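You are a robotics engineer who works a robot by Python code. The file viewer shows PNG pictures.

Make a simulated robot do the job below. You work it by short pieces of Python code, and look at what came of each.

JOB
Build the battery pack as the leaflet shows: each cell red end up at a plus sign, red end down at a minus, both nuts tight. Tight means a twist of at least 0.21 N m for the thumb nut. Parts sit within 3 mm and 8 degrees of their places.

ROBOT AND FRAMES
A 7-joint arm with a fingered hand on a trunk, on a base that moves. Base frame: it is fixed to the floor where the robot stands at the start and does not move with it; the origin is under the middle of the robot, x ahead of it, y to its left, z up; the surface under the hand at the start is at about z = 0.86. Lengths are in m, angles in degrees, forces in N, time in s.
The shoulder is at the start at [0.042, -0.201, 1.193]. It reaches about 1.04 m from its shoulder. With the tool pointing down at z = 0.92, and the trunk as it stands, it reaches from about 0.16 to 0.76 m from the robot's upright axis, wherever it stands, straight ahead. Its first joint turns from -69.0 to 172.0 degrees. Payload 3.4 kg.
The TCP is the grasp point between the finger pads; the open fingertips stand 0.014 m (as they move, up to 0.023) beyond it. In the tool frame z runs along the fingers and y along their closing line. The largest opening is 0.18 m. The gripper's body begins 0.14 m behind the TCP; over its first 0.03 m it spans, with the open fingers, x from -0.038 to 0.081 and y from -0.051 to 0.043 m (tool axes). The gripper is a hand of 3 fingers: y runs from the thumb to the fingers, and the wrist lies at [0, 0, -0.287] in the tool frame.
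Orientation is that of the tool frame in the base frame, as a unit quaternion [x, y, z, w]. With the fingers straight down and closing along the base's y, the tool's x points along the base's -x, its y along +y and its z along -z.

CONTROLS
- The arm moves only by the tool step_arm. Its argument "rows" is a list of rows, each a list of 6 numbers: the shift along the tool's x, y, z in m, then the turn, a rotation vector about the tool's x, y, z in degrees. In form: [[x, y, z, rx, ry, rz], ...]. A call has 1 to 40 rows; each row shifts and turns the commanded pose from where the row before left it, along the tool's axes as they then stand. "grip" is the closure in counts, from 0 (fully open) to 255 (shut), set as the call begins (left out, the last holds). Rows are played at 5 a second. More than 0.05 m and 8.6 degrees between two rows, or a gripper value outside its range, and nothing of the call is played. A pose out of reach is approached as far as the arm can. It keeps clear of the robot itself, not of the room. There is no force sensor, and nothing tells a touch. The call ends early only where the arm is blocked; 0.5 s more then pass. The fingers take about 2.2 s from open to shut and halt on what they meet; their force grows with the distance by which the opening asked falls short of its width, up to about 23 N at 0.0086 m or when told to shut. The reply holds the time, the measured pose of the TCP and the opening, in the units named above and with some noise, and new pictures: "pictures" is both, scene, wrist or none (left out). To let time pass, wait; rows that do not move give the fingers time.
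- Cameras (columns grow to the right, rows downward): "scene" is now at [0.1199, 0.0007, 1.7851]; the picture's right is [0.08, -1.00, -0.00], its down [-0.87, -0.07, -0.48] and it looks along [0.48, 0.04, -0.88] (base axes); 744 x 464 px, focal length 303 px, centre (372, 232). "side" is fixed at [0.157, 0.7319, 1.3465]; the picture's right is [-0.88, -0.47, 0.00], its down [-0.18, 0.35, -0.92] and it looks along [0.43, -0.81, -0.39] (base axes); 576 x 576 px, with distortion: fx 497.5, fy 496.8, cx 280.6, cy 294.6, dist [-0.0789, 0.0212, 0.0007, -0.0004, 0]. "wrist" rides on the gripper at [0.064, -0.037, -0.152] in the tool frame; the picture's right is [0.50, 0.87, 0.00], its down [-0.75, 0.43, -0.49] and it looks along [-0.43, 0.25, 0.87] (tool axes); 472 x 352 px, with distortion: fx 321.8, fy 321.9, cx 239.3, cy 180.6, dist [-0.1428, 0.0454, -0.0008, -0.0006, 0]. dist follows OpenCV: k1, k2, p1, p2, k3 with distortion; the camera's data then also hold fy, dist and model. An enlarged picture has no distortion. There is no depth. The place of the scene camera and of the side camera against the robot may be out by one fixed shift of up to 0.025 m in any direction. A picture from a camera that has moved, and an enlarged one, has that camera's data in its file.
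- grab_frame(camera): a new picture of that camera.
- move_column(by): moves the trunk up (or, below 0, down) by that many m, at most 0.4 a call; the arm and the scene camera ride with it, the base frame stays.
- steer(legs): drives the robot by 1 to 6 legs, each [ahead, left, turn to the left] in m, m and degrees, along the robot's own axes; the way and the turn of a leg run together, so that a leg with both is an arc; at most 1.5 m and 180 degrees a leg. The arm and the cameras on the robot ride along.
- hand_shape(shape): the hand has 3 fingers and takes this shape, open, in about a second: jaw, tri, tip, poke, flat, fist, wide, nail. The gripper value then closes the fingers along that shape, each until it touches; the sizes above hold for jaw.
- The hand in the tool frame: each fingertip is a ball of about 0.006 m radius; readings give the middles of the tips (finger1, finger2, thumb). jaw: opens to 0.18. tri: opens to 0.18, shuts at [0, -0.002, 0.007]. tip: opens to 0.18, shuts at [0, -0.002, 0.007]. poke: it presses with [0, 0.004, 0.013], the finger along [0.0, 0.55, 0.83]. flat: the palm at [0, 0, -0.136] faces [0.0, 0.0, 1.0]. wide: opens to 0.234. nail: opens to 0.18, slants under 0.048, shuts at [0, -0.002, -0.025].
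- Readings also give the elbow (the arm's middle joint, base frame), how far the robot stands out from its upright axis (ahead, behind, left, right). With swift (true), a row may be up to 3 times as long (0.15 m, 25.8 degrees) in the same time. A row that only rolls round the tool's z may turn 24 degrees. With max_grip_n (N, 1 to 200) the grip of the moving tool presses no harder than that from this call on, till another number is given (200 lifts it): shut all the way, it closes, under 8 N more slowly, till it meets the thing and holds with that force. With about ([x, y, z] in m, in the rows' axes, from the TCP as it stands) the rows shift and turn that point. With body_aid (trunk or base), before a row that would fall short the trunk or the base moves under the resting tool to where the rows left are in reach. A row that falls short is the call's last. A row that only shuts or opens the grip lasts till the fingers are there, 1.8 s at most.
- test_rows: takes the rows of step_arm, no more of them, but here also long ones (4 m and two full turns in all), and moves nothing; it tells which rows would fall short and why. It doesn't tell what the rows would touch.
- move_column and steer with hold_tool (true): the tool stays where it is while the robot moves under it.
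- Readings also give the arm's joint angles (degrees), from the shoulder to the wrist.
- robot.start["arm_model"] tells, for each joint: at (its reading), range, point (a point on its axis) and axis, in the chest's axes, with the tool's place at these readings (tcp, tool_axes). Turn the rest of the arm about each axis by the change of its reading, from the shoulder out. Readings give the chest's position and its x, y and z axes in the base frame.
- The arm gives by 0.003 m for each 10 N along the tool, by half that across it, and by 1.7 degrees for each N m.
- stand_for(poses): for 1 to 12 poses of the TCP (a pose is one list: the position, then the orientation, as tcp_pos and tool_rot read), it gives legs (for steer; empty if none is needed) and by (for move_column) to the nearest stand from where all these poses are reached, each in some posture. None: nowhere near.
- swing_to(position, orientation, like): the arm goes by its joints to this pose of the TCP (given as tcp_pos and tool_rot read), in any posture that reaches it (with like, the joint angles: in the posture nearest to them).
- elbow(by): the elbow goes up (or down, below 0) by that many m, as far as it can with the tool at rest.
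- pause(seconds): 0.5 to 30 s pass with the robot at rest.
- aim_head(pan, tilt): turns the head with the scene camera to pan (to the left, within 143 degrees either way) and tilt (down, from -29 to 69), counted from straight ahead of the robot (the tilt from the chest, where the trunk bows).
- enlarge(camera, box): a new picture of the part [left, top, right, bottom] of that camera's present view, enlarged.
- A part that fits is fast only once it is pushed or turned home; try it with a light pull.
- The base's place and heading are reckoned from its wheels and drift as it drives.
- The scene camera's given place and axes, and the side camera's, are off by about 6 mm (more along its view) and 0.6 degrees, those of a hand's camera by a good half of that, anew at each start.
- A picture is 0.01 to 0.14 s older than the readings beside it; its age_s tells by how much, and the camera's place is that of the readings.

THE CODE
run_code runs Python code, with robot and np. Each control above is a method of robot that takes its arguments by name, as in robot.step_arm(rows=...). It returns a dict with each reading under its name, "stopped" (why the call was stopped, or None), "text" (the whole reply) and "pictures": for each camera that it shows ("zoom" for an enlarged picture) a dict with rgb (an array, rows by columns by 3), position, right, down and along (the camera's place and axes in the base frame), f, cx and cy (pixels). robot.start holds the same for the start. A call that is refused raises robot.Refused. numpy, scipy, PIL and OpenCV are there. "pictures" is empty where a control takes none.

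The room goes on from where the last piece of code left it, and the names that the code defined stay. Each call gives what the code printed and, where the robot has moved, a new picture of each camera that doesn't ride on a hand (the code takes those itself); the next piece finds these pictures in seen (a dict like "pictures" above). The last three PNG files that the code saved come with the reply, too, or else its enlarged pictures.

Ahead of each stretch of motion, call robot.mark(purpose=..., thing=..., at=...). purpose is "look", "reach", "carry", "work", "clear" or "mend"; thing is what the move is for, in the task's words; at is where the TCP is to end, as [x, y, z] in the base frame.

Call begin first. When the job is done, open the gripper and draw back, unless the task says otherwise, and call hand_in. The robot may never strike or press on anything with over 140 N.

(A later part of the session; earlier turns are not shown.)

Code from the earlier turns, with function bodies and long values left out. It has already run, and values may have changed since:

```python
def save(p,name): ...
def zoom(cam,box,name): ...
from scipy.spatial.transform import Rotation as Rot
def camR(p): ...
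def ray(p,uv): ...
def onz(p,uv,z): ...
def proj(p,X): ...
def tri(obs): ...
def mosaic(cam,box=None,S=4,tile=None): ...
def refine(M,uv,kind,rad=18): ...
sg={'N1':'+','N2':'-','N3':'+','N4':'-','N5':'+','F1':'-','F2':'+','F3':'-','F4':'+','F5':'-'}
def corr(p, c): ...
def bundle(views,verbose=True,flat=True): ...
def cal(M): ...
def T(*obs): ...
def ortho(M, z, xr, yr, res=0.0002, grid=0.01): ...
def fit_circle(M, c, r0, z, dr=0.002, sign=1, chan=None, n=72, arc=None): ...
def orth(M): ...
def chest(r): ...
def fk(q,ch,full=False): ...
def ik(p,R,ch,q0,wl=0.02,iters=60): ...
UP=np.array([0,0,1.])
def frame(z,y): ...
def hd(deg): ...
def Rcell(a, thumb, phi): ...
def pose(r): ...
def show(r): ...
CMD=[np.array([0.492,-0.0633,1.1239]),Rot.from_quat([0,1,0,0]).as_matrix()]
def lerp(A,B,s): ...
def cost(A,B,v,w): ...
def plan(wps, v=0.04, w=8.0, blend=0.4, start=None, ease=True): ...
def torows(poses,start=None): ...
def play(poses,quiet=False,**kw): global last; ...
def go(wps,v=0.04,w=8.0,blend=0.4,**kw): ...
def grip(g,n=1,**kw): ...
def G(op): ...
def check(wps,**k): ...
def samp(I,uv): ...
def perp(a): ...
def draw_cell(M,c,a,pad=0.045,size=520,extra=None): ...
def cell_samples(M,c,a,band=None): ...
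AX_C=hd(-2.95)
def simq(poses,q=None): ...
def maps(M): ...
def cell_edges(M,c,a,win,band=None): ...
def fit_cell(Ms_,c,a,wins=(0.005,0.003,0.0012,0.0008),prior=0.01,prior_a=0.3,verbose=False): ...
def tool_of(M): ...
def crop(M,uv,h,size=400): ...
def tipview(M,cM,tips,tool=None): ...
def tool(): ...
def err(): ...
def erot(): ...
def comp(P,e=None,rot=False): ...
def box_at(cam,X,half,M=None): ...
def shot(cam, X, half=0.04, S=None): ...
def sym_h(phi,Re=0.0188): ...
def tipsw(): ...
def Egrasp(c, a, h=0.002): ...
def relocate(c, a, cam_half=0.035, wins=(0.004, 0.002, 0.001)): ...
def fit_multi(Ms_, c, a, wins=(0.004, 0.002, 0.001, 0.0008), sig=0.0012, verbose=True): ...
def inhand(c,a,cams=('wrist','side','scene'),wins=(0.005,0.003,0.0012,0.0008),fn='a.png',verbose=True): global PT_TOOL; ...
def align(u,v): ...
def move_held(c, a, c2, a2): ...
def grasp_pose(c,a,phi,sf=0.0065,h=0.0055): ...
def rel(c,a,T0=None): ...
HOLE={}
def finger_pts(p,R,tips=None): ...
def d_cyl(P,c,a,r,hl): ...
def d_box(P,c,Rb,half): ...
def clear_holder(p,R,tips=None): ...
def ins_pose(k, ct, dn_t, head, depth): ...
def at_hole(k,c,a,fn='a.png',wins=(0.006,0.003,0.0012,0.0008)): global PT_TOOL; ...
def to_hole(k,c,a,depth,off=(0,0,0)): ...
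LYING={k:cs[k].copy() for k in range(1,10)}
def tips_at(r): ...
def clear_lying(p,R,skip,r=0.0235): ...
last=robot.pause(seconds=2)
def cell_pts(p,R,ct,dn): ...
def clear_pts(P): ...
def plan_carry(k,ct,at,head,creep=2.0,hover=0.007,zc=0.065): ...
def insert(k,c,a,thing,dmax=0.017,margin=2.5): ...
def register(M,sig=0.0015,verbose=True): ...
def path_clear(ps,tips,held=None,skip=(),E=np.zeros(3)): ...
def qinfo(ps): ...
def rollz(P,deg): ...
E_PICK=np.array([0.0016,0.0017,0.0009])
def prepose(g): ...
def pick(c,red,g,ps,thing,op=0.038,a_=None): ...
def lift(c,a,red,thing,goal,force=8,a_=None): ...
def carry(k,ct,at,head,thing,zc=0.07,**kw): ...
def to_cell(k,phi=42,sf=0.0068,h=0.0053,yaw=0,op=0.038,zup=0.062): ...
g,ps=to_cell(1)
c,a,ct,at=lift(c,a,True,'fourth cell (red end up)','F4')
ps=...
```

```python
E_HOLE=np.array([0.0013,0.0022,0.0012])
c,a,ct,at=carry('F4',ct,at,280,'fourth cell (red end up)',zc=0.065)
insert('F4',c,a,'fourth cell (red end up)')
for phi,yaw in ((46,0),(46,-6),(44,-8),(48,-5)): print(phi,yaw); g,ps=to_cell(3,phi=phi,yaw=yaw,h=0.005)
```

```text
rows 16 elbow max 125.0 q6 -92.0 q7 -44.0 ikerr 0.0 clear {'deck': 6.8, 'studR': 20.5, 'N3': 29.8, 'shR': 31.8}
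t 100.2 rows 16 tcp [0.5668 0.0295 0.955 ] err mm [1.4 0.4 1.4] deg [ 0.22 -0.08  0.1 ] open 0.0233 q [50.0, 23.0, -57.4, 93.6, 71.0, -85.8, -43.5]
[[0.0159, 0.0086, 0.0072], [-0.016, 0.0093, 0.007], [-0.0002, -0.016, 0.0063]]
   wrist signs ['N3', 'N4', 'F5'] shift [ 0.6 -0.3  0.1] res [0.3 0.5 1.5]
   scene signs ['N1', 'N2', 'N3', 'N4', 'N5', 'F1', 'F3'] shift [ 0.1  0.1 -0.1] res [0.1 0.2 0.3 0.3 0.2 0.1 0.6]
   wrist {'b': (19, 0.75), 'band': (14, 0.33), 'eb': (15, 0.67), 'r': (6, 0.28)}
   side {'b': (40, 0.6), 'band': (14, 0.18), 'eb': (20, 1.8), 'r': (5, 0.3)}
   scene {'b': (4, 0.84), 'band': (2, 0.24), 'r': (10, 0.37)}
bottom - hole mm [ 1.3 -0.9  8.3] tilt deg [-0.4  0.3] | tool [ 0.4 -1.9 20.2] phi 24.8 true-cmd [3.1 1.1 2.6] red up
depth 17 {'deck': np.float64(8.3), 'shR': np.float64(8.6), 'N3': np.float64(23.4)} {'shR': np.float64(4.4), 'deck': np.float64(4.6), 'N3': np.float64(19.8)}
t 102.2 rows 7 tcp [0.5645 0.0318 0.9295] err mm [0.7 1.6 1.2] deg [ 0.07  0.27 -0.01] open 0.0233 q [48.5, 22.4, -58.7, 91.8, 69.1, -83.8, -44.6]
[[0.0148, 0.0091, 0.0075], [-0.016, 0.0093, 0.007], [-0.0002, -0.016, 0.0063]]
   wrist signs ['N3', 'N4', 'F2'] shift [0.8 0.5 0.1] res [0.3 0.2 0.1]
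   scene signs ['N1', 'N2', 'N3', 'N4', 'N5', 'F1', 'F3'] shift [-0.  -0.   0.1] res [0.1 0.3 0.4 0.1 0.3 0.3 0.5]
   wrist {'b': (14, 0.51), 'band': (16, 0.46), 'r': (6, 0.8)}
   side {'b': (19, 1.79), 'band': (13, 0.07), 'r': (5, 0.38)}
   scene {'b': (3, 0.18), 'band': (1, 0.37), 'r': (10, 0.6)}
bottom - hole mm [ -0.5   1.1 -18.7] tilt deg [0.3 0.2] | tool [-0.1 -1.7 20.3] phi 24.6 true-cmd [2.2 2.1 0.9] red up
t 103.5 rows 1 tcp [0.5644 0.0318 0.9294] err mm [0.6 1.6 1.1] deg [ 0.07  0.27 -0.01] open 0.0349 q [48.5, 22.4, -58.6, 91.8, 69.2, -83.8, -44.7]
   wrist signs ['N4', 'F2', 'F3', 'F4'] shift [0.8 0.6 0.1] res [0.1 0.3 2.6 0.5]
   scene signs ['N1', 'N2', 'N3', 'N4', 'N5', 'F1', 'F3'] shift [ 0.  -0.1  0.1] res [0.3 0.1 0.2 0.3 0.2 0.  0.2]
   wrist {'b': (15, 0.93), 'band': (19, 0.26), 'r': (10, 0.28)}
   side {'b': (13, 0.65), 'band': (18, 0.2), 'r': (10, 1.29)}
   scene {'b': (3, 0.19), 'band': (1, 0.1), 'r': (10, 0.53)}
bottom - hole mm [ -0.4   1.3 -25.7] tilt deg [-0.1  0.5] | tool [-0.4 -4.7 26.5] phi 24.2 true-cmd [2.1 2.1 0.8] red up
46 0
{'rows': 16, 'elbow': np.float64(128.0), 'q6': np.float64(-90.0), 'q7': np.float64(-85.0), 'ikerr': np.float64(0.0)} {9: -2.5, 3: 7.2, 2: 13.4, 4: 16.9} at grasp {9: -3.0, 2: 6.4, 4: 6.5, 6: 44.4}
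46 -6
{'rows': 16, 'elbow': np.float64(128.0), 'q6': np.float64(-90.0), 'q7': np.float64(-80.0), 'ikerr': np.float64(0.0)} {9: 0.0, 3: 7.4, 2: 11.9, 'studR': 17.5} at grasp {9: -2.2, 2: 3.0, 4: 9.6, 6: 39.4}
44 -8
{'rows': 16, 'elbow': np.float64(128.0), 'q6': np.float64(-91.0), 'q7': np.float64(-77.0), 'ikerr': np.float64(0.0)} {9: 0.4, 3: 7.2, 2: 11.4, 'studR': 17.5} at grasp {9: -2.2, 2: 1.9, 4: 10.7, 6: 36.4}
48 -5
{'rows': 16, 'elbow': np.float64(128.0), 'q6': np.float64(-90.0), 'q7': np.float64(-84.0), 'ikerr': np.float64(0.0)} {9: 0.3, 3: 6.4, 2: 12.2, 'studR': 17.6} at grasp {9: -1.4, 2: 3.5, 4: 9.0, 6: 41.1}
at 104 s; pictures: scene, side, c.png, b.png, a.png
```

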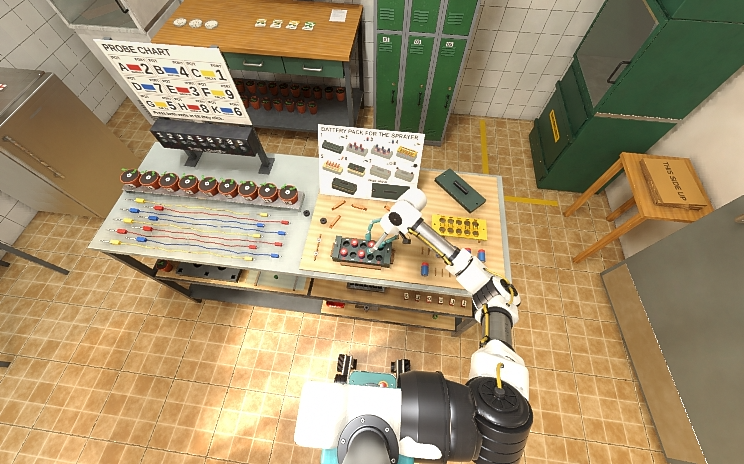

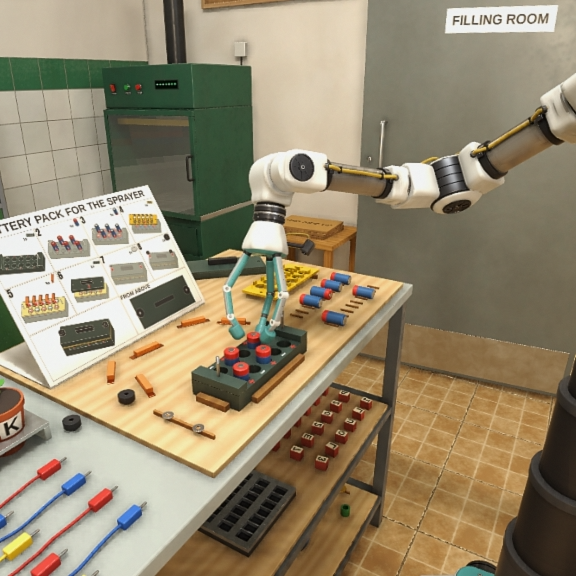

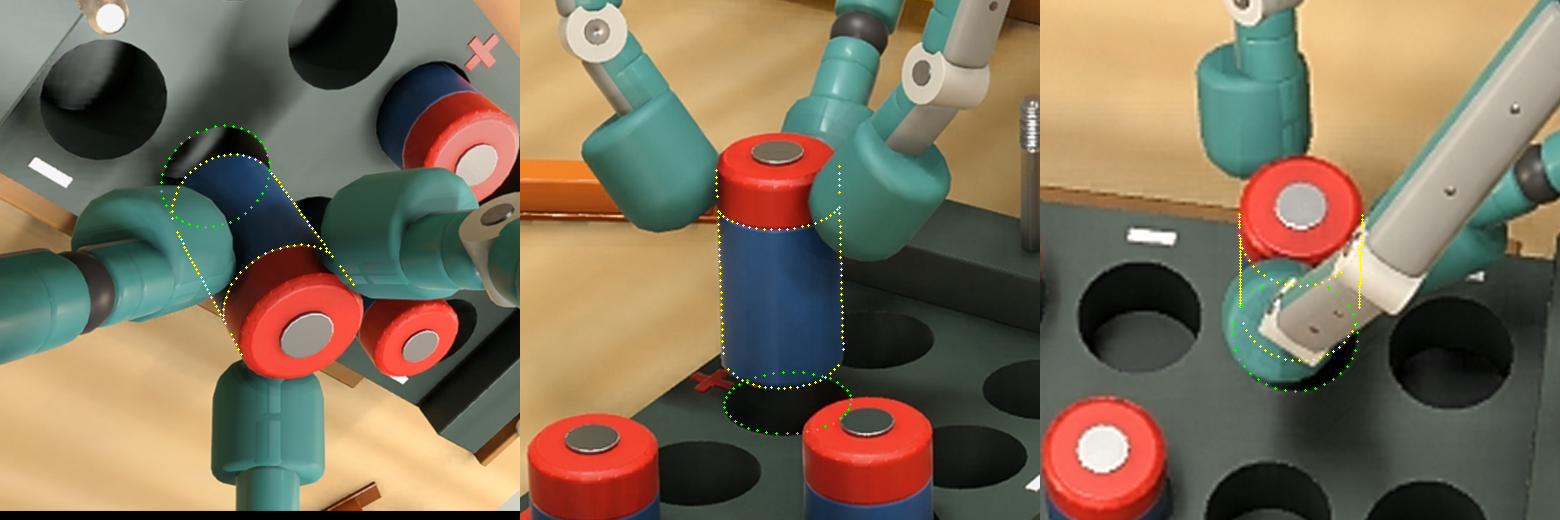

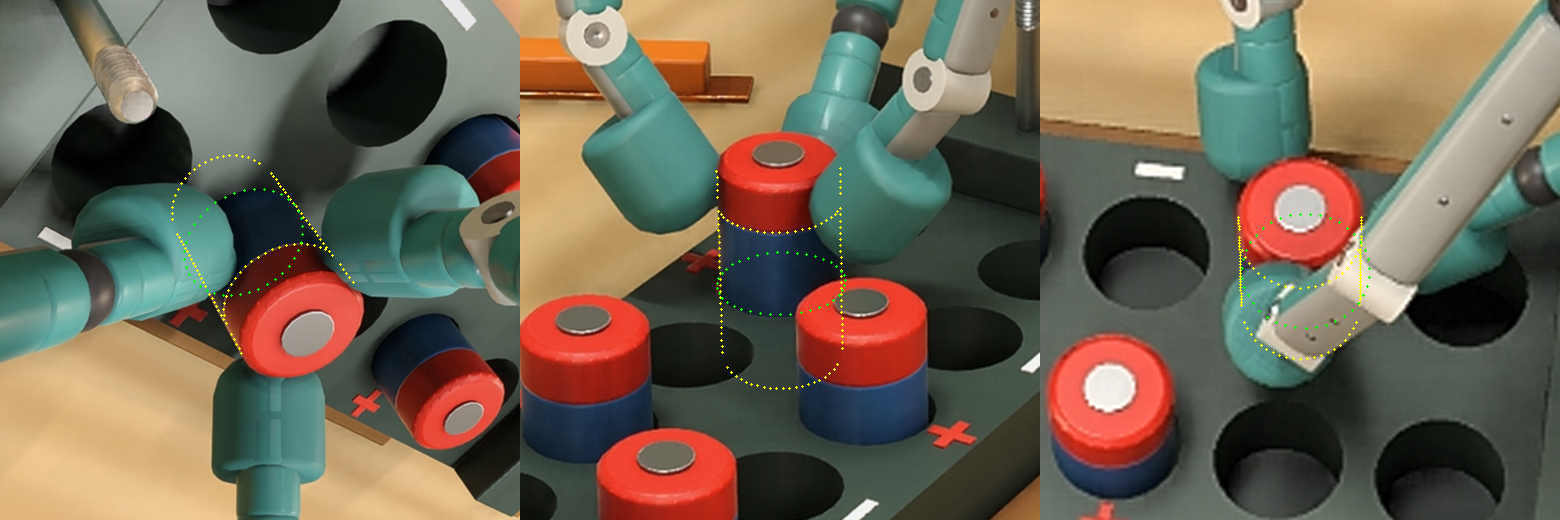

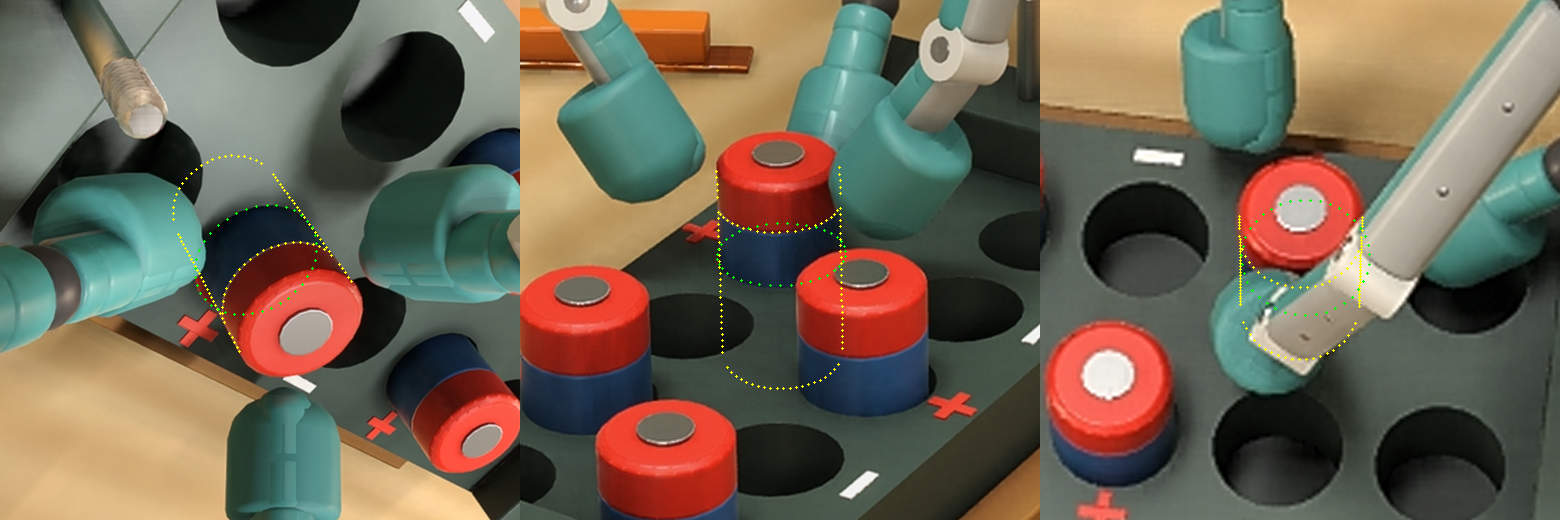

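```python
def gp(k,phi,sf,h,yaw=0,roll=0):
    c=LYING[k]; g=grasp_pose(c,AX_C,phi,sf,h); F=c-AX_C*(0.0245-sf)
    D=Rot.from_rotvec([0,0,np.radians(yaw)]).as_matrix()@Rot.from_rotvec(AX_C*np.radians(roll)).as_matrix()
    return (F+D@(g[0]-F),D@g[1])
for phi in (46,48,50):
  for sf,h in ((0.008,0.0042),(0.010,0.0038)):
    for yaw,roll in ((0,0),(-4,0),(0,-5),(-4,-4)):
        g=gp(3,phi,sf,h,yaw,roll); P=finger_pts(*g,tips_at(0.0245))
        print(phi,sf,h,yaw,roll,path_clear([g],tips_at(0.0245),skip=(3,)),'board',round((P[:,2]-P[:,3]).min()*1000-873.3,1))
```

```text
46 0.008 0.0042 0 0 {9: -1.6, 2: 6.1, 4: 6.2, 6: 45.1} board 1.1
46 0.008 0.0042 -4 0 {9: -1.3, 2: 3.8, 4: 8.3, 6: 41.8} board 1.1
46 0.008 0.0042 0 -5 {9: 1.9, 2: 6.2, 4: 6.5, 6: 41.0} board -0.7
46 0.008 0.0042 -4 -4 {9: 1.5, 2: 3.7, 4: 8.5, 6: 38.0} board -0.4
46 0.01 0.0038 0 0 {9: -0.4, 2: 4.9, 4: 5.0, 6: 45.2} board 1.5
46 0.01 0.0038 -4 0 {9: -0.1, 2: 2.7, 4: 7.3, 6: 42.0} board 1.5
46 0.01 0.0038 0 -5 {9: 3.5, 2: 4.9, 4: 5.6, 6: 41.2} board -0.3
46 0.01 0.0038 -4 -4 {2: 2.5, 9: 2.6, 4: 7.5, 6: 38.3} board 0.1
48 0.008 0.0042 0 0 {9: -0.1, 2: 6.1, 4: 6.1, 6: 45.6} board 1.2
48 0.008 0.0042 -4 0 {9: -0.2, 2: 3.7, 4: 8.2, 6: 42.6} board 1.2
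48 0.008 0.0042 0 -5 {9: 3.2, 2: 6.0, 4: 6.5, 6: 42.1} board -0.7
48 0.008 0.0042 -4 -4 {9: 2.7, 2: 3.6, 4: 8.5, 6: 39.4} board -0.3
48 0.01 0.0038 0 0 {9: 1.1, 2: 4.9, 4: 4.9, 6: 45.8} board 1.6
48 0.01 0.0038 -4 0 {9: 1.1, 2: 2.6, 4: 7.2, 6: 42.8} board 1.6
48 0.01 0.0038 0 -5 {2: 4.7, 9: 4.8, 4: 5.6, 6: 42.3} board -0.2
48 0.01 0.0038 -4 -4 {2: 2.3, 9: 3.8, 4: 7.5, 6: 39.6} board 0.1
50 0.008 0.0042 0 0 {9: 1.4, 2: 6.0, 4: 6.1, 6: 46.1} board 1.2
50 0.008 0.0042 -4 0 {9: 1.0, 2: 3.6, 4: 8.1, 6: 43.3} board 1.2
50 0.008 0.0042 0 -5 {9: 4.6, 2: 5.8, 4: 6.6, 6: 42.7} board -0.6
50 0.008 0.0042 -4 -4 {2: 3.4, 9: 3.7, 4: 8.4, 6: 40.3} board -0.2
50 0.01 0.0038 0 0 {9: 2.6, 2: 4.8, 4: 4.9, 6: 46.3} board 1.7
50 0.01 0.0038 -4 0 {9: 2.3, 2: 2.6, 4: 7.2, 6: 43.5} board 1.7
50 0.01 0.0038 0 -5 {2: 4.5, 4: 5.7, 9: 6.1, 6: 42.9} board -0.2
50 0.01 0.0038 -4 -4 {2: 2.1, 9: 5.1, 4: 7.5, 6: 40.4} board 0.2
at 104 s; pictures: none, as the robot has not moved
```

```python
g=gp(3,47,0.008,0.0043,0,-5)
pre=(g[0]-AX_C*0.013+UP*0.015-E_PICK,g[1]); up=(CMD[0]+[0,0,0.062],CMD[1],0.03)
m=lerp(up,pre,0.85); m=(np.array([pre[0][0]-0.008,m[0][1],0.972]),m[1])
ps=plan([up,m,pre+(0.025,)],blend=0.45)
print(qinfo(ps),path_clear(ps[1:],tips_at(0.0255),E=E_PICK),path_clear([lerp((pre[0]+E_PICK,pre[1]),g,s) for s in np.linspace(0,1,8)],tips_at(0.0255)))
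c,a,rr=pick(LYING[3],True,g,ps,'fifth cell (red end up)')
```

```text
{'rows': 16, 'elbow': np.float64(127.0), 'q6': np.float64(-91.0), 'q7': np.float64(-89.0), 'ikerr': np.float64(0.0)} {3: 5.4, 9: 9.1, 2: 13.0, 4: 15.4} {3: 0.6, 9: 2.0, 2: 5.9, 4: 6.0}
t 107.2 rows 16 tcp [ 0.5438 -0.2843  0.909 ] err mm [0.3 2.8 0.9] deg [ 0.29  0.19 -0.14] open 0.0374 q [39.3, 63.3, -87.6, 120.1, -1.8, -62.5, -91.3]
cell world [ 0.5723 -0.2878  0.8861] [-0.9989  0.0455 -0.0069] | tool [-0.2 -4.4 35.6] [ 0.0061  0.7389 -0.6738] phi 47.6 | cam shift [0.6 0.  0.6] true-cmd [1.5 2.5 1.1]
t 108.6 rows 4 tcp [ 0.5573 -0.2857  0.8938] err mm [0.8 2.6 0.9] deg [ 0.32  0.16 -0.21] open 0.0374 q [39.4, 61.5, -87.5, 116.3, -1.6, -60.5, -91.4]
cell world [ 0.5722 -0.2877  0.8861] [-0.9987  0.0511  0.0042] | tool [ 0.7 -4.  14.5] [ 0.0035  0.7312 -0.6822] phi 47.0 | cam shift [-0.4  0.3 -0.3] true-cmd [2.9 2.6 1. ]
[[  6.4 -21.5  -5.   22.1]
 [  8.   21.3  -6.5  22.2]
 [ 34.9   1.8  19.6  19.7]] tool-goal [ 1.4  0.5 -0. ]
at 109 s; pictures: scene, side, a.png
```

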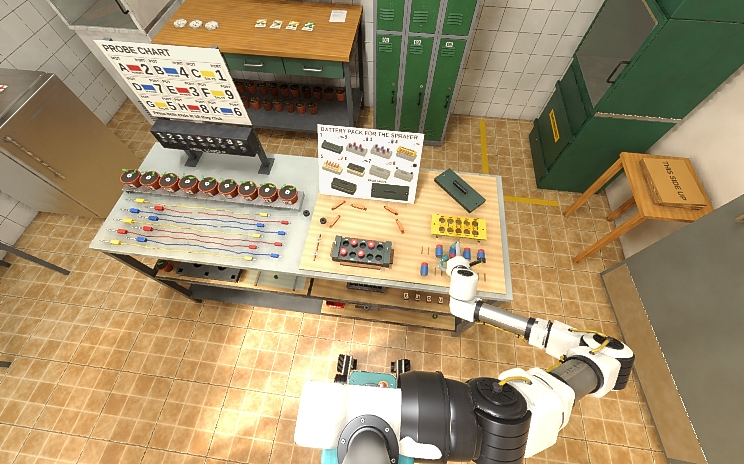

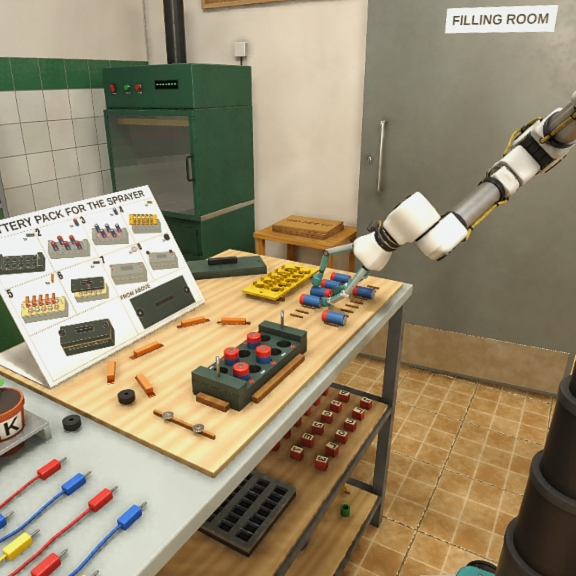

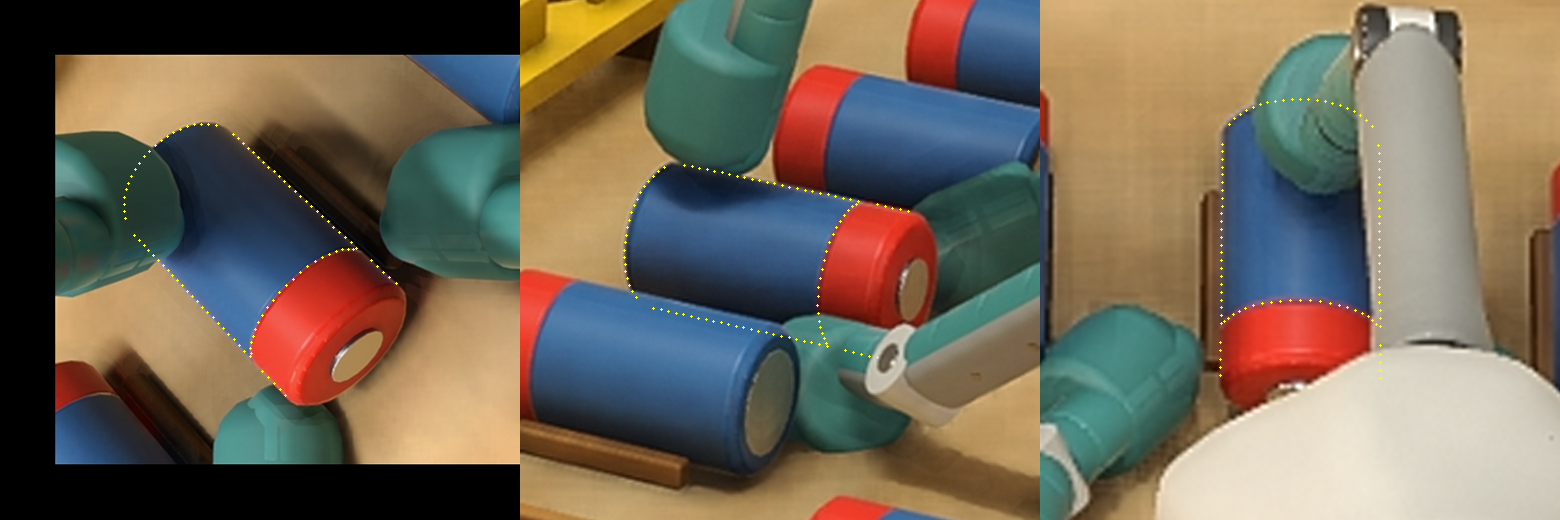

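```python
c,a,ct,at=lift(c,a,True,'fifth cell (red end up)','N5')
del LYING[3]
for head in (215,230,345,357):
    print(head); ps,ct2,at2=plan_carry('N5',ct,at,head,creep=3,zc=0.075)
    print(clear_holder(*ins_pose('N5',ct2,at2*np.sign(at2[2]),head,0.014)),clear_holder(*ins_pose('N5',ct2,at2*np.sign(at2[2]),head,0.014),tips_at(0.0235)))
```

```text
t 110.0 rows 1 tcp [ 0.5576 -0.2859  0.894 ] err mm [1.1 2.4 1.1] deg [ 0.32  0.   -0.2 ] open 0.0278 q [39.3, 61.5, -87.5, 116.3, -1.8, -60.5, -91.3]
[[0.0161, 0.0092, 0.0071], [-0.0187, 0.0092, 0.0071], [0.0001, -0.0183, 0.0061]]
cell world [ 0.5723 -0.2877  0.8862] [-0.9983  0.0578  0.0065] | tool [-0.2 -3.6 15.4] [-0.0031  0.7284 -0.6851] phi 46.8 | cam shift [-0.9  0.2 -0.3] true-cmd [2.7 1.8 2. ]
[[  9.6 -16.6  -1.4  16.6]
 [  9.4  18.1  -4.3  18.6]
 [ 28.8   1.1  16.8  16.8]]
t 111.4 rows 4 tcp [ 0.5558 -0.2869  0.915 ] err mm [-0.7  1.4  2.1] deg [ 0.32  0.16 -0.21] open 0.0253 q [40.5, 63.0, -86.9, 119.3, 0.2, -62.1, -92.7]
[[0.0161, 0.0092, 0.0071], [-0.0176, 0.0101, 0.0064], [0.0002, -0.0132, 0.0056]]
cell world [ 0.5704 -0.2885  0.9021] [-0.9731  0.0597  0.2227] | tool [-1.  -1.2 18.2] [ 0.011   0.5633 -0.8262] phi 34.3 | cam shift [-1.2 -0.  -0.8] true-cmd [0.7 0.5 1.7]
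[[  9.3 -17.1  -0.9  17.1]
 [  8.6  16.5  -4.1  17. ]
 [ 20.8   0.2  17.1  17.1]]
215
rows 23 elbow max 129.0 q6 -95.0 q7 28.0 ikerr 0.0 clear {'deck': 6.8, 'studR': 7.2, 'shR': 7.9, 2: 22.0}
{'studR': np.float64(-4.7), 'shR': np.float64(-0.7), 'deck': np.float64(9.3)} {'studR': np.float64(-4.9), 'shR': np.float64(-4.3), 'deck': np.float64(2.7)}
230
rows 21 elbow max 128.0 q6 -91.0 q7 14.0 ikerr 0.0 clear {'deck': 6.8, 'shR': 7.9, 'studR': 10.5, 2: 23.2}
{'shR': np.float64(-2.5), 'studR': np.float64(2.5), 'deck': np.float64(9.3)} {'shR': np.float64(-8.9), 'deck': np.float64(2.7), 'studR': np.float64(3.7)}
345
rows 14 elbow max 126.0 q6 -104.0 q7 -113.0 ikerr 0.0 clear {'deck': 6.8, 'shR': 7.9, 'studR': 16.0, 2: 23.1}
{'shR': np.float64(6.7), 'deck': np.float64(9.3), 'studR': np.float64(16.4)} {'deck': np.float64(2.7), 'shR': np.float64(3.2), 'studR': np.float64(16.8)}
357
rows 14 elbow max 126.0 q6 -108.0 q7 -125.0 ikerr 0.0 clear {'deck': 6.8, 'shR': 7.9, 'studR': 15.8, 'F4': 21.9}
{'shR': np.float64(6.4), 'deck': np.float64(9.3), 'studR': np.float64(12.0)} {'deck': np.float64(2.7), 'shR': np.float64(7.3), 'studR': np.float64(14.0)}
at 111 s; pictures: scene, side, a.png
```

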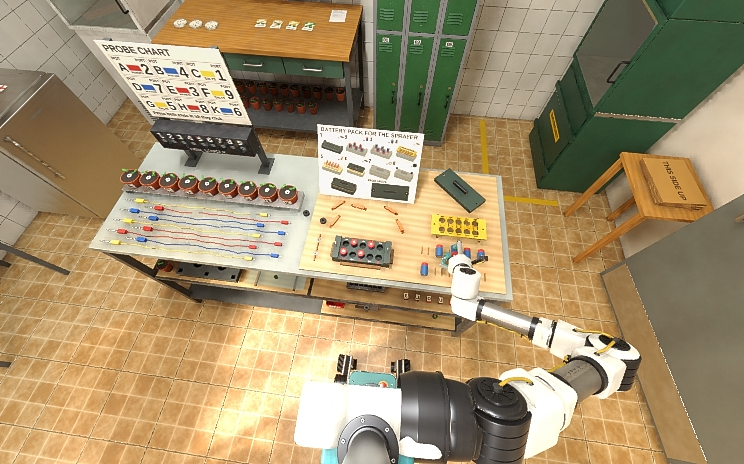

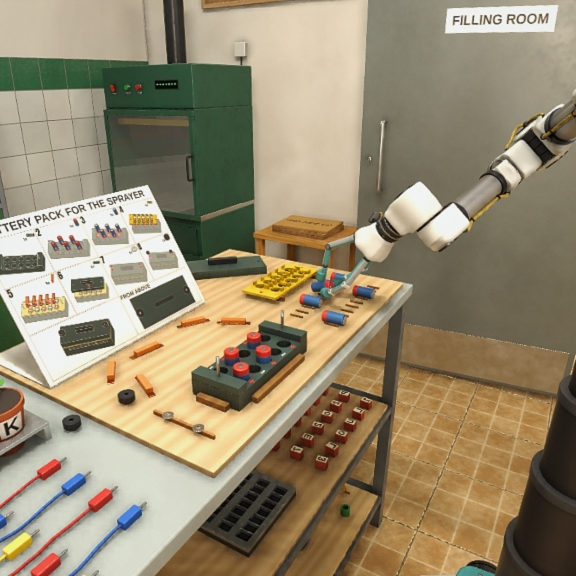

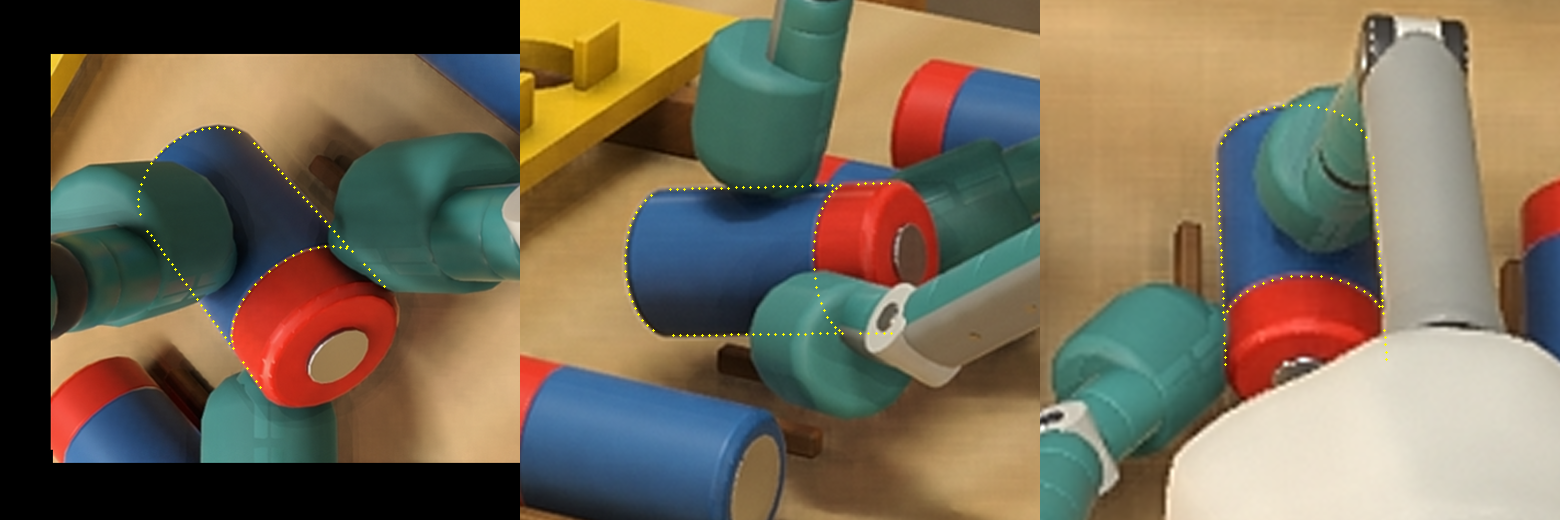

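```python
ps,ct2,at2=plan_carry('N5',ct,at,350,creep=3,zc=0.075); t=robot.test_rows(rows=torows(ps))['text']; print(t); assert 'every row' in t
c,a,ct,at=carry('N5',ct,at,350,'fifth cell (red end up)',zc=0.075)
insert('N5',c,a,'fifth cell (red end up)')
```

```text
rows 14 elbow max 126.0 q6 -106.0 q7 -118.0 ikerr 0.0 clear {'deck': 6.8, 'shR': 7.9, 'studR': 17.3, 2: 23.0}
every row is in reach
fingertips at the last pose, as now bent (base frame): [[0.514, -0.011, 0.951], [0.518, 0.022, 0.952], [0.536, 0.002, 0.942]]
rows 14 elbow max 126.0 q6 -106.0 q7 -118.0 ikerr 0.0 clear {'deck': 6.8, 'shR': 7.9, 'studR': 17.3, 2: 23.0}
t 114.8 rows 14 tcp [0.5282 0.0043 0.9498] err mm [ 1.   2.6 -1.1] deg [-0.06 -0.04 -0.05] open 0.0242 q [70.1, 10.1, -81.4, 62.6, 97.4, -100.5, -116.9]
[[0.0161, 0.0092, 0.0071], [-0.0176, 0.0101, 0.0064], [-0.0007, -0.0132, 0.006]]
   wrist no signs
   scene signs ['N1', 'N2', 'N3', 'N4', 'F1', 'F3'] shift [ 0.2  0.1 -0.2] res [0.1 0.1 0.2 0.1 0.3 0.3]
   wrist {'b': (20, 0.61), 'band': (17, 0.36), 'eb': (13, 0.62), 'r': (8, 0.37)}
   side {'b': (34, 0.59), 'band': (8, 0.11), 'eb': (21, 1.94), 'r': (5, 0.11)}
   scene {'b': (21, 0.26), 'band': (15, 0.46), 'eb': (21, 1.49), 'r': (10, 4.43)}
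bottom - hole mm [-0.2 -1.1  6.4] tilt deg [ 0.8 -0.7] | tool [-0.3 -0.9 18.6] phi 32.1 true-cmd [0.5 2.1 0.7] red up
depth 13 {'shR': np.float64(7.7), 'deck': np.float64(9.7), 'studR': np.float64(15.8)} {'deck': np.float64(3.4), 'shR': np.float64(8.0), 'studR': np.float64(18.1)}
t 116.4 rows 6 tcp [0.5273 0.0056 0.9362] err mm [-0.6  3.3  4.8] deg [ 0.22  0.29 -0.05] open 0.0276 q [69.0, 8.0, -81.2, 57.7, 97.0, -100.4, -120.2]
[[0.0173, 0.0139, 0.007], [-0.016, 0.0147, 0.0062], [-0.0007, -0.013, 0.0056]]
   wrist no signs
   scene signs ['N1', 'N2', 'N3', 'N4', 'F1', 'F3'] shift [ 0.  -0.  -0.2] res [0.5 0.2 0.  0.1 0.5 0.3]
   wrist {'b': (29, 0.64), 'band': (18, 0.2), 'eb': (10, 2.74), 'r': (7, 0.27)}
   side {'b': (30, 0.32), 'band': (7, 0.29), 'eb': (21, 3.64), 'r': (5, 0.16)}
   scene {'b': (5, 0.5), 'band': (13, 0.28), 'eb': (18, 4.99), 'r': (10, 0.03)}
bottom - hole mm [ 3.1  0.1 -2.8] tilt deg [11.1 -0.8] | tool [ 0.8  1.9 13.9] phi 43.6 true-cmd [-1.1  3.6  4.8] red up
NOT IN
at 116 s; pictures: scene, side, c.png, b.png
```

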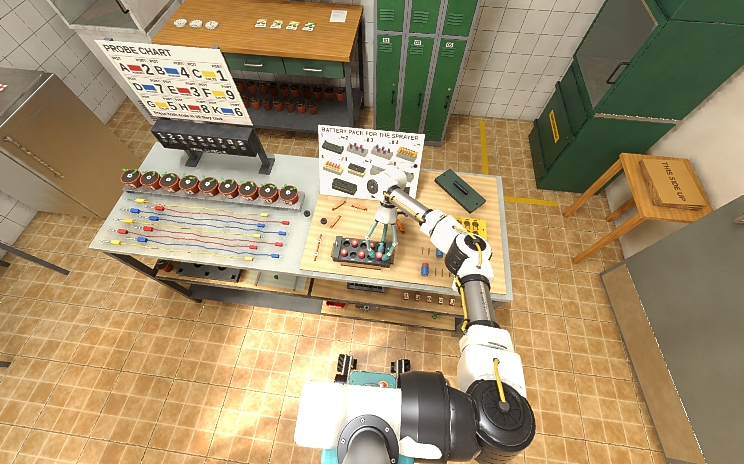

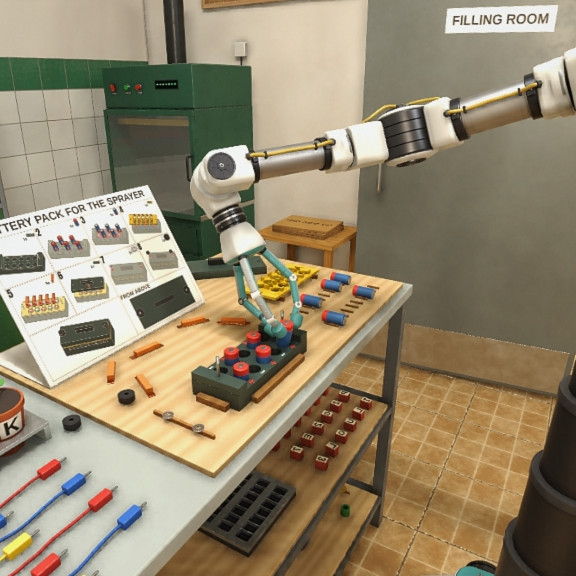

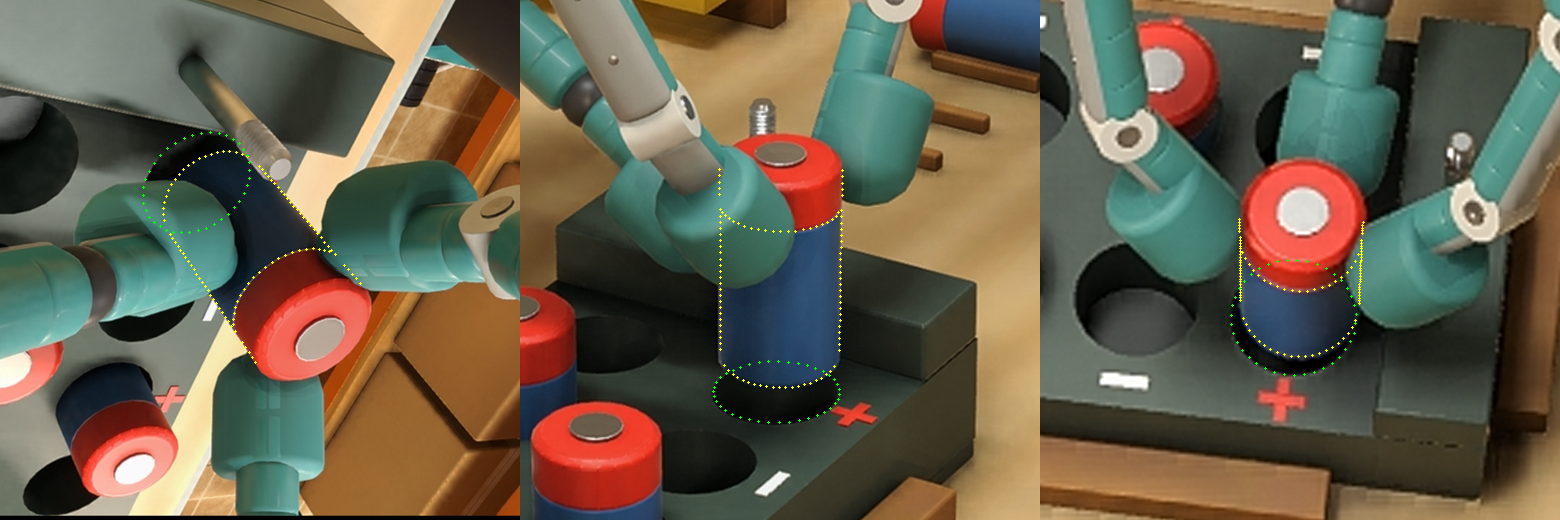

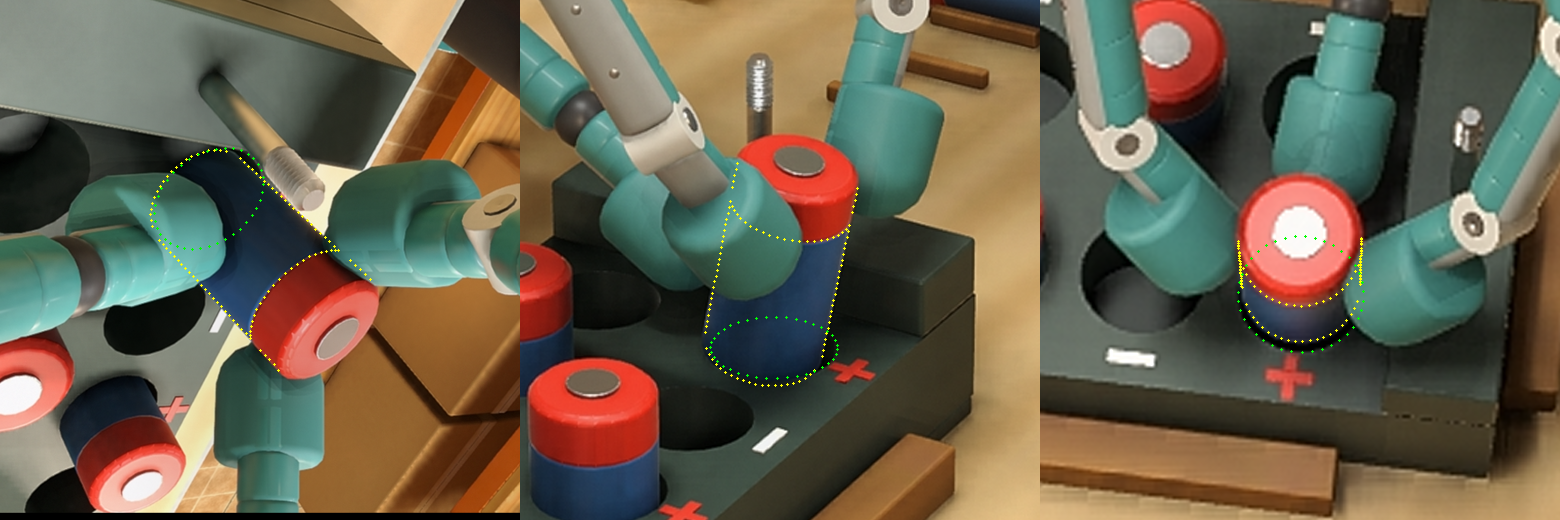

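```python
robot.mark(purpose='mend',thing='fifth cell (red end up), caught on the rim',at=(CMD[0]+[0,0,0.015]).tolist())
go([(CMD[0]+[0,0,0.014],CMD[1])],v=0.006); print(last['fingertips'])
c,a,ct,at=at_hole('N5',HOLE['N5']+[0,0,0.028],np.array([-0.08,0,1.]),wins=(0.008,0.005,0.003,0.0012,0.0008))
```

```text
t 117.6 rows 4 tcp [0.5276 0.0038 0.9474] err mm [-0.3  1.5  2. ] deg [0.05 0.1  0.01] open 0.0265 q [69.5, 9.3, -80.6, 60.4, 97.4, -101.1, -118.4]
[[0.0157, 0.0112, 0.007], [-0.0165, 0.0104, 0.0061], [-0.0001, -0.0152, 0.005]]
   wrist no signs
   scene signs ['N1', 'N2', 'N3', 'N4', 'F1', 'F3'] shift [ 0.1 -0.  -0.1] res [0.3 0.2 0.1 0.1 0.1 0.2]
   wrist {'b': (23, 0.43), 'band': (18, 0.71), 'eb': (12, 1.58), 'r': (8, 0.57)}
   side {'b': (32, 0.35), 'band': (8, 0.39), 'eb': (21, 1.28), 'r': (5, 0.04)}
   scene {'b': (16, 0.49), 'band': (14, 0.3), 'eb': (21, 1.23), 'r': (10, 2.22)}
bottom - hole mm [ 2.5 -1.1  4.7] tilt deg [ 4.1 -0.2] | tool [ 0.2 -1.1 16.2] phi 36.3 true-cmd [0.  1.8 2.3] red up
at 118 s; pictures: scene, side, a.png
```

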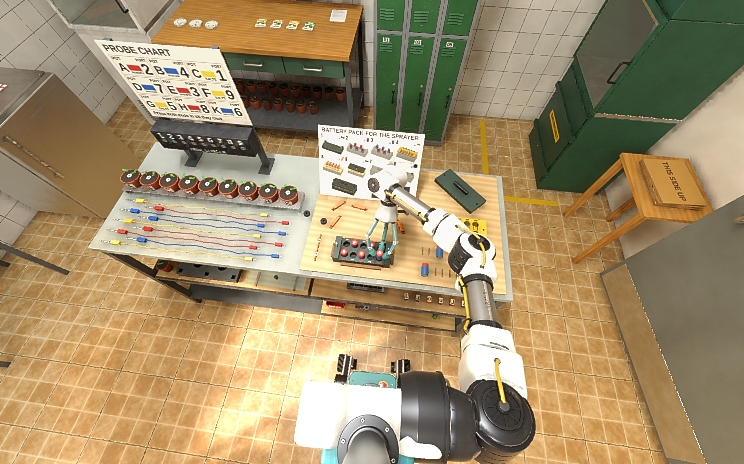

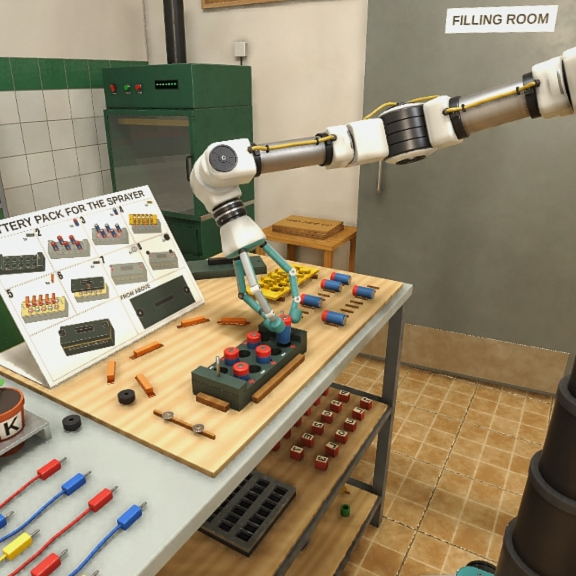

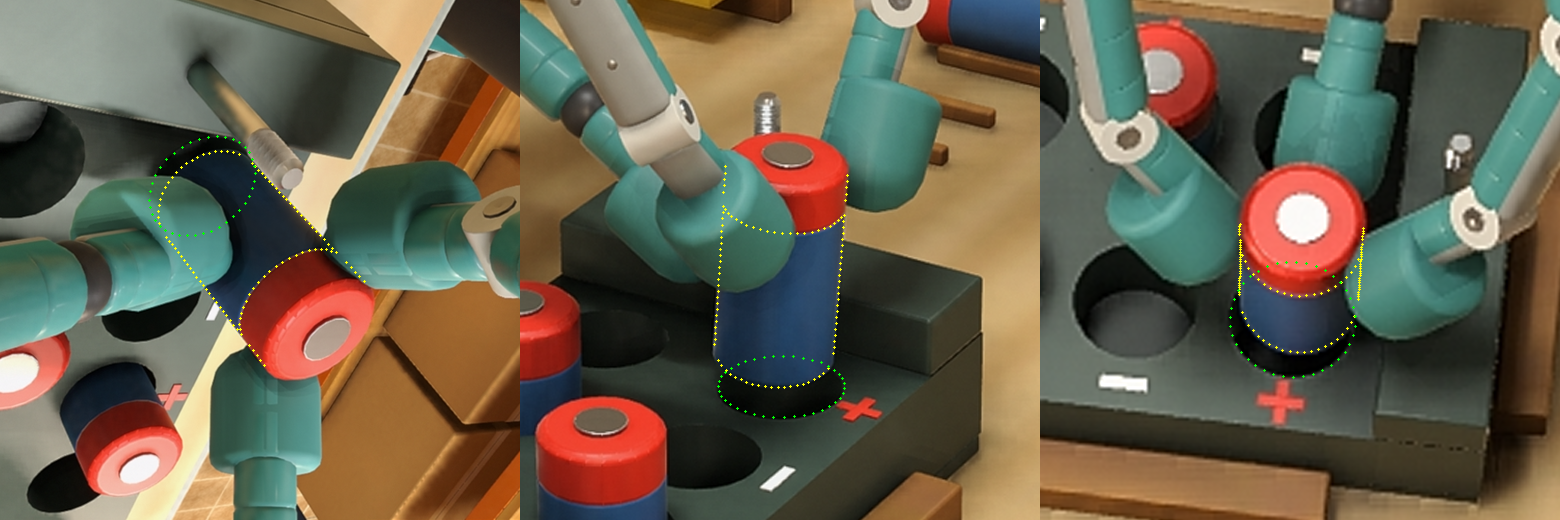

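```python
BIAS=np.array([0.0,0.0003,0])
def centre(k,c,a,h=0.0015,tol=0.0007,n=3):
    s=np.sign(a[2])
    for i in range(n):
        go([to_hole(k,c,a,-h,BIAS)],v=0.003,quiet=True)
        c,a,ct,at=at_hole(k,HOLE[k]+UP*(0.0248+h),UP*s,wins=(0.004,0.002,0.0012,0.0008),fn='c.png')
        b=c-a*s*0.0248-HOLE[k]-BIAS
        if np.hypot(b[0],b[1])<tol: break
    return c,a
c,a=centre('N5',c,a,n=1)
```

```text
wrist signs ['N3'] shift [-1.3  0.   1.2] res [0.1]
   scene signs ['N1', 'N2', 'N3', 'N4', 'F1', 'F3'] shift [ 0.1  0.2 -0.2] res [0.2 0.1 0.4 0.3 0.3 0.4]
   wrist {'b': (25, 0.3), 'band': (18, 0.35), 'eb': (12, 0.77), 'r': (8, 0.35)}
   side {'b': (33, 0.44), 'band': (8, 0.11), 'eb': (21, 1.63), 'r': (5, 0.02)}
   scene {'b': (23, 0.58), 'band': (15, 0.86), 'eb': (21, 5.69), 'r': (10, 1.33)}
bottom - hole mm [0.5 1.5 1.5] tilt deg [ 0.3 -0.1] | tool [ 0.  -1.1 16.6] phi 36.5 true-cmd [0.7 2.8 2.8] red up
at 119 s; pictures: scene, side, c.png
```

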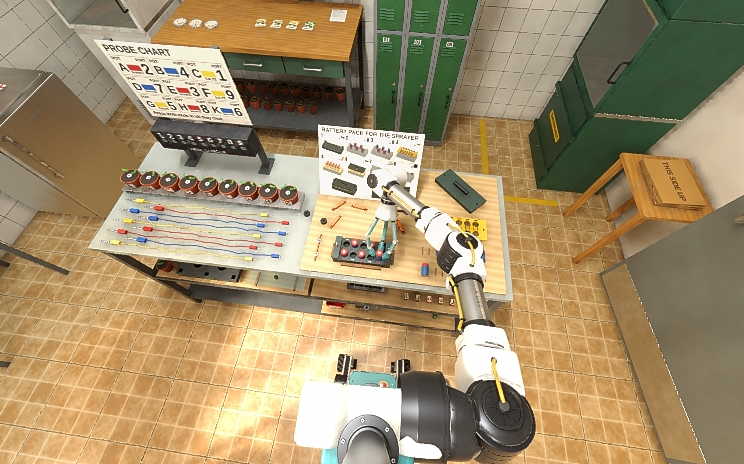

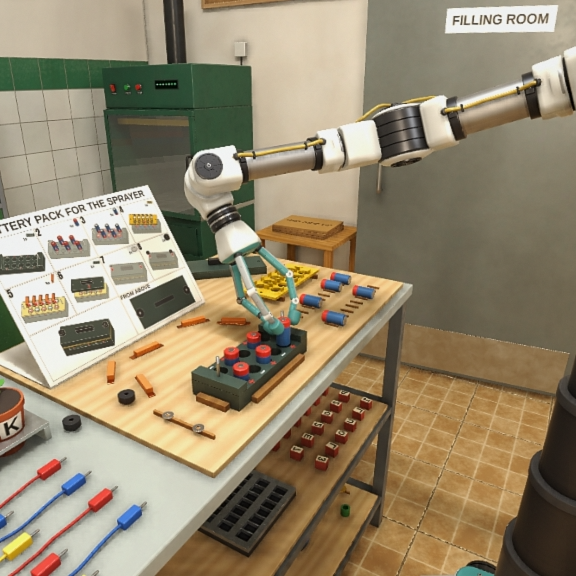

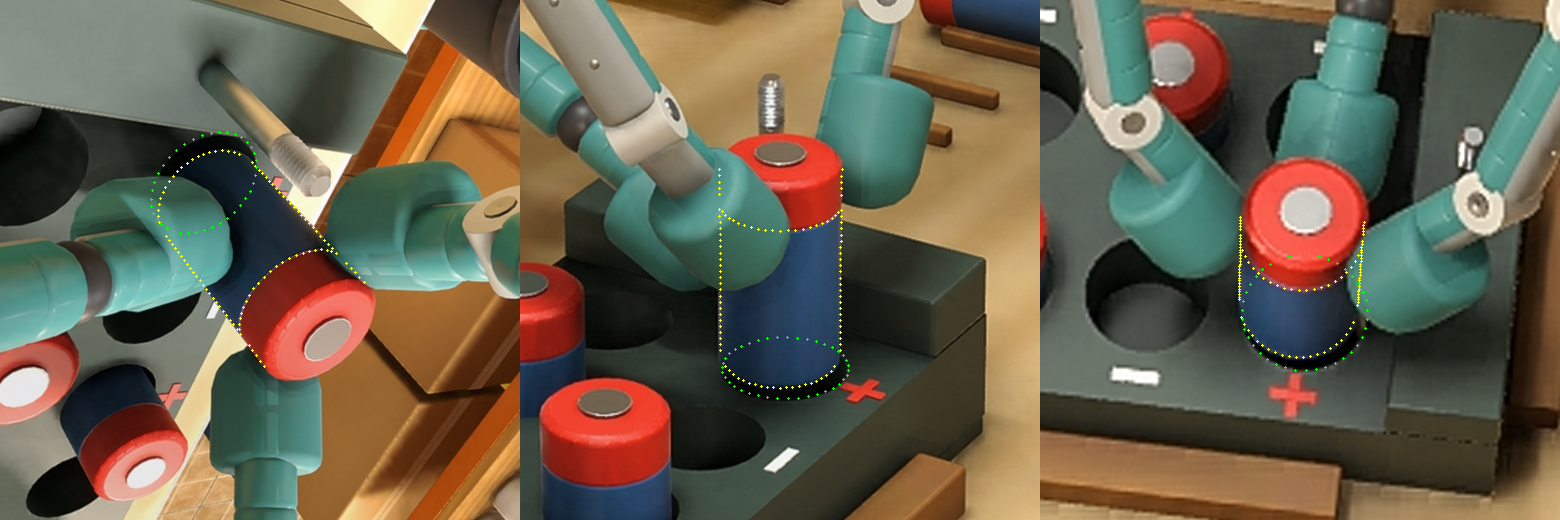

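```python
P=to_hole('N5',c,a,-0.0012,np.array([0,0.0005,0])); go([P+(0.002,),(P[0]-[0,0,0.0047],P[1],0.0025)],blend=0.1); print(last['fingertips'])
c,a,ct,at=at_hole('N5',HOLE['N5']+UP*(0.0248-0.003),UP,wins=(0.004,0.002,0.0012,0.0008),fn='c.png')
```

```text
t 119.7 rows 4 tcp [0.5284 0.0047 0.9381] err mm [0.7 2.1 1.5] deg [ 0.23  0.23 -0.03] open 0.0263 q [69.1, 3.9, -80.2, 48.0, 98.3, -104.2, -124.8]
[[0.0157, 0.0112, 0.007], [-0.0165, 0.0104, 0.0061], [-0.0001, -0.0152, 0.005]]
   wrist signs ['N3'] shift [-0.7 -0.5  0.1] res [0.]
   scene signs ['N1', 'N2', 'N3', 'N4', 'N5', 'F1', 'F3'] shift [ 0.1  0.1 -0.2] res [0.4 0.3 0.1 0.5 0.3 0.  0.2]
   wrist {'b': (27, 0.64), 'band': (17, 0.59), 'eb': (7, 5.53), 'r': (7, 0.44)}
   side {'b': (33, 0.3), 'band': (8, 0.57), 'eb': (18, 7.61), 'r': (5, 0.22)}
   scene {'b': (22, 0.41), 'band': (14, 0.23), 'eb': (21, 0.3), 'r': (10, 0.41)}
bottom - hole mm [-0.2 -0.1 -4.2] tilt deg [-0.3 -0. ] | tool [ 0.1 -1.  16.6] phi 36.5 true-cmd [0.7 2.3 2. ] red up
at 120 s; pictures: scene, side, c.png
```

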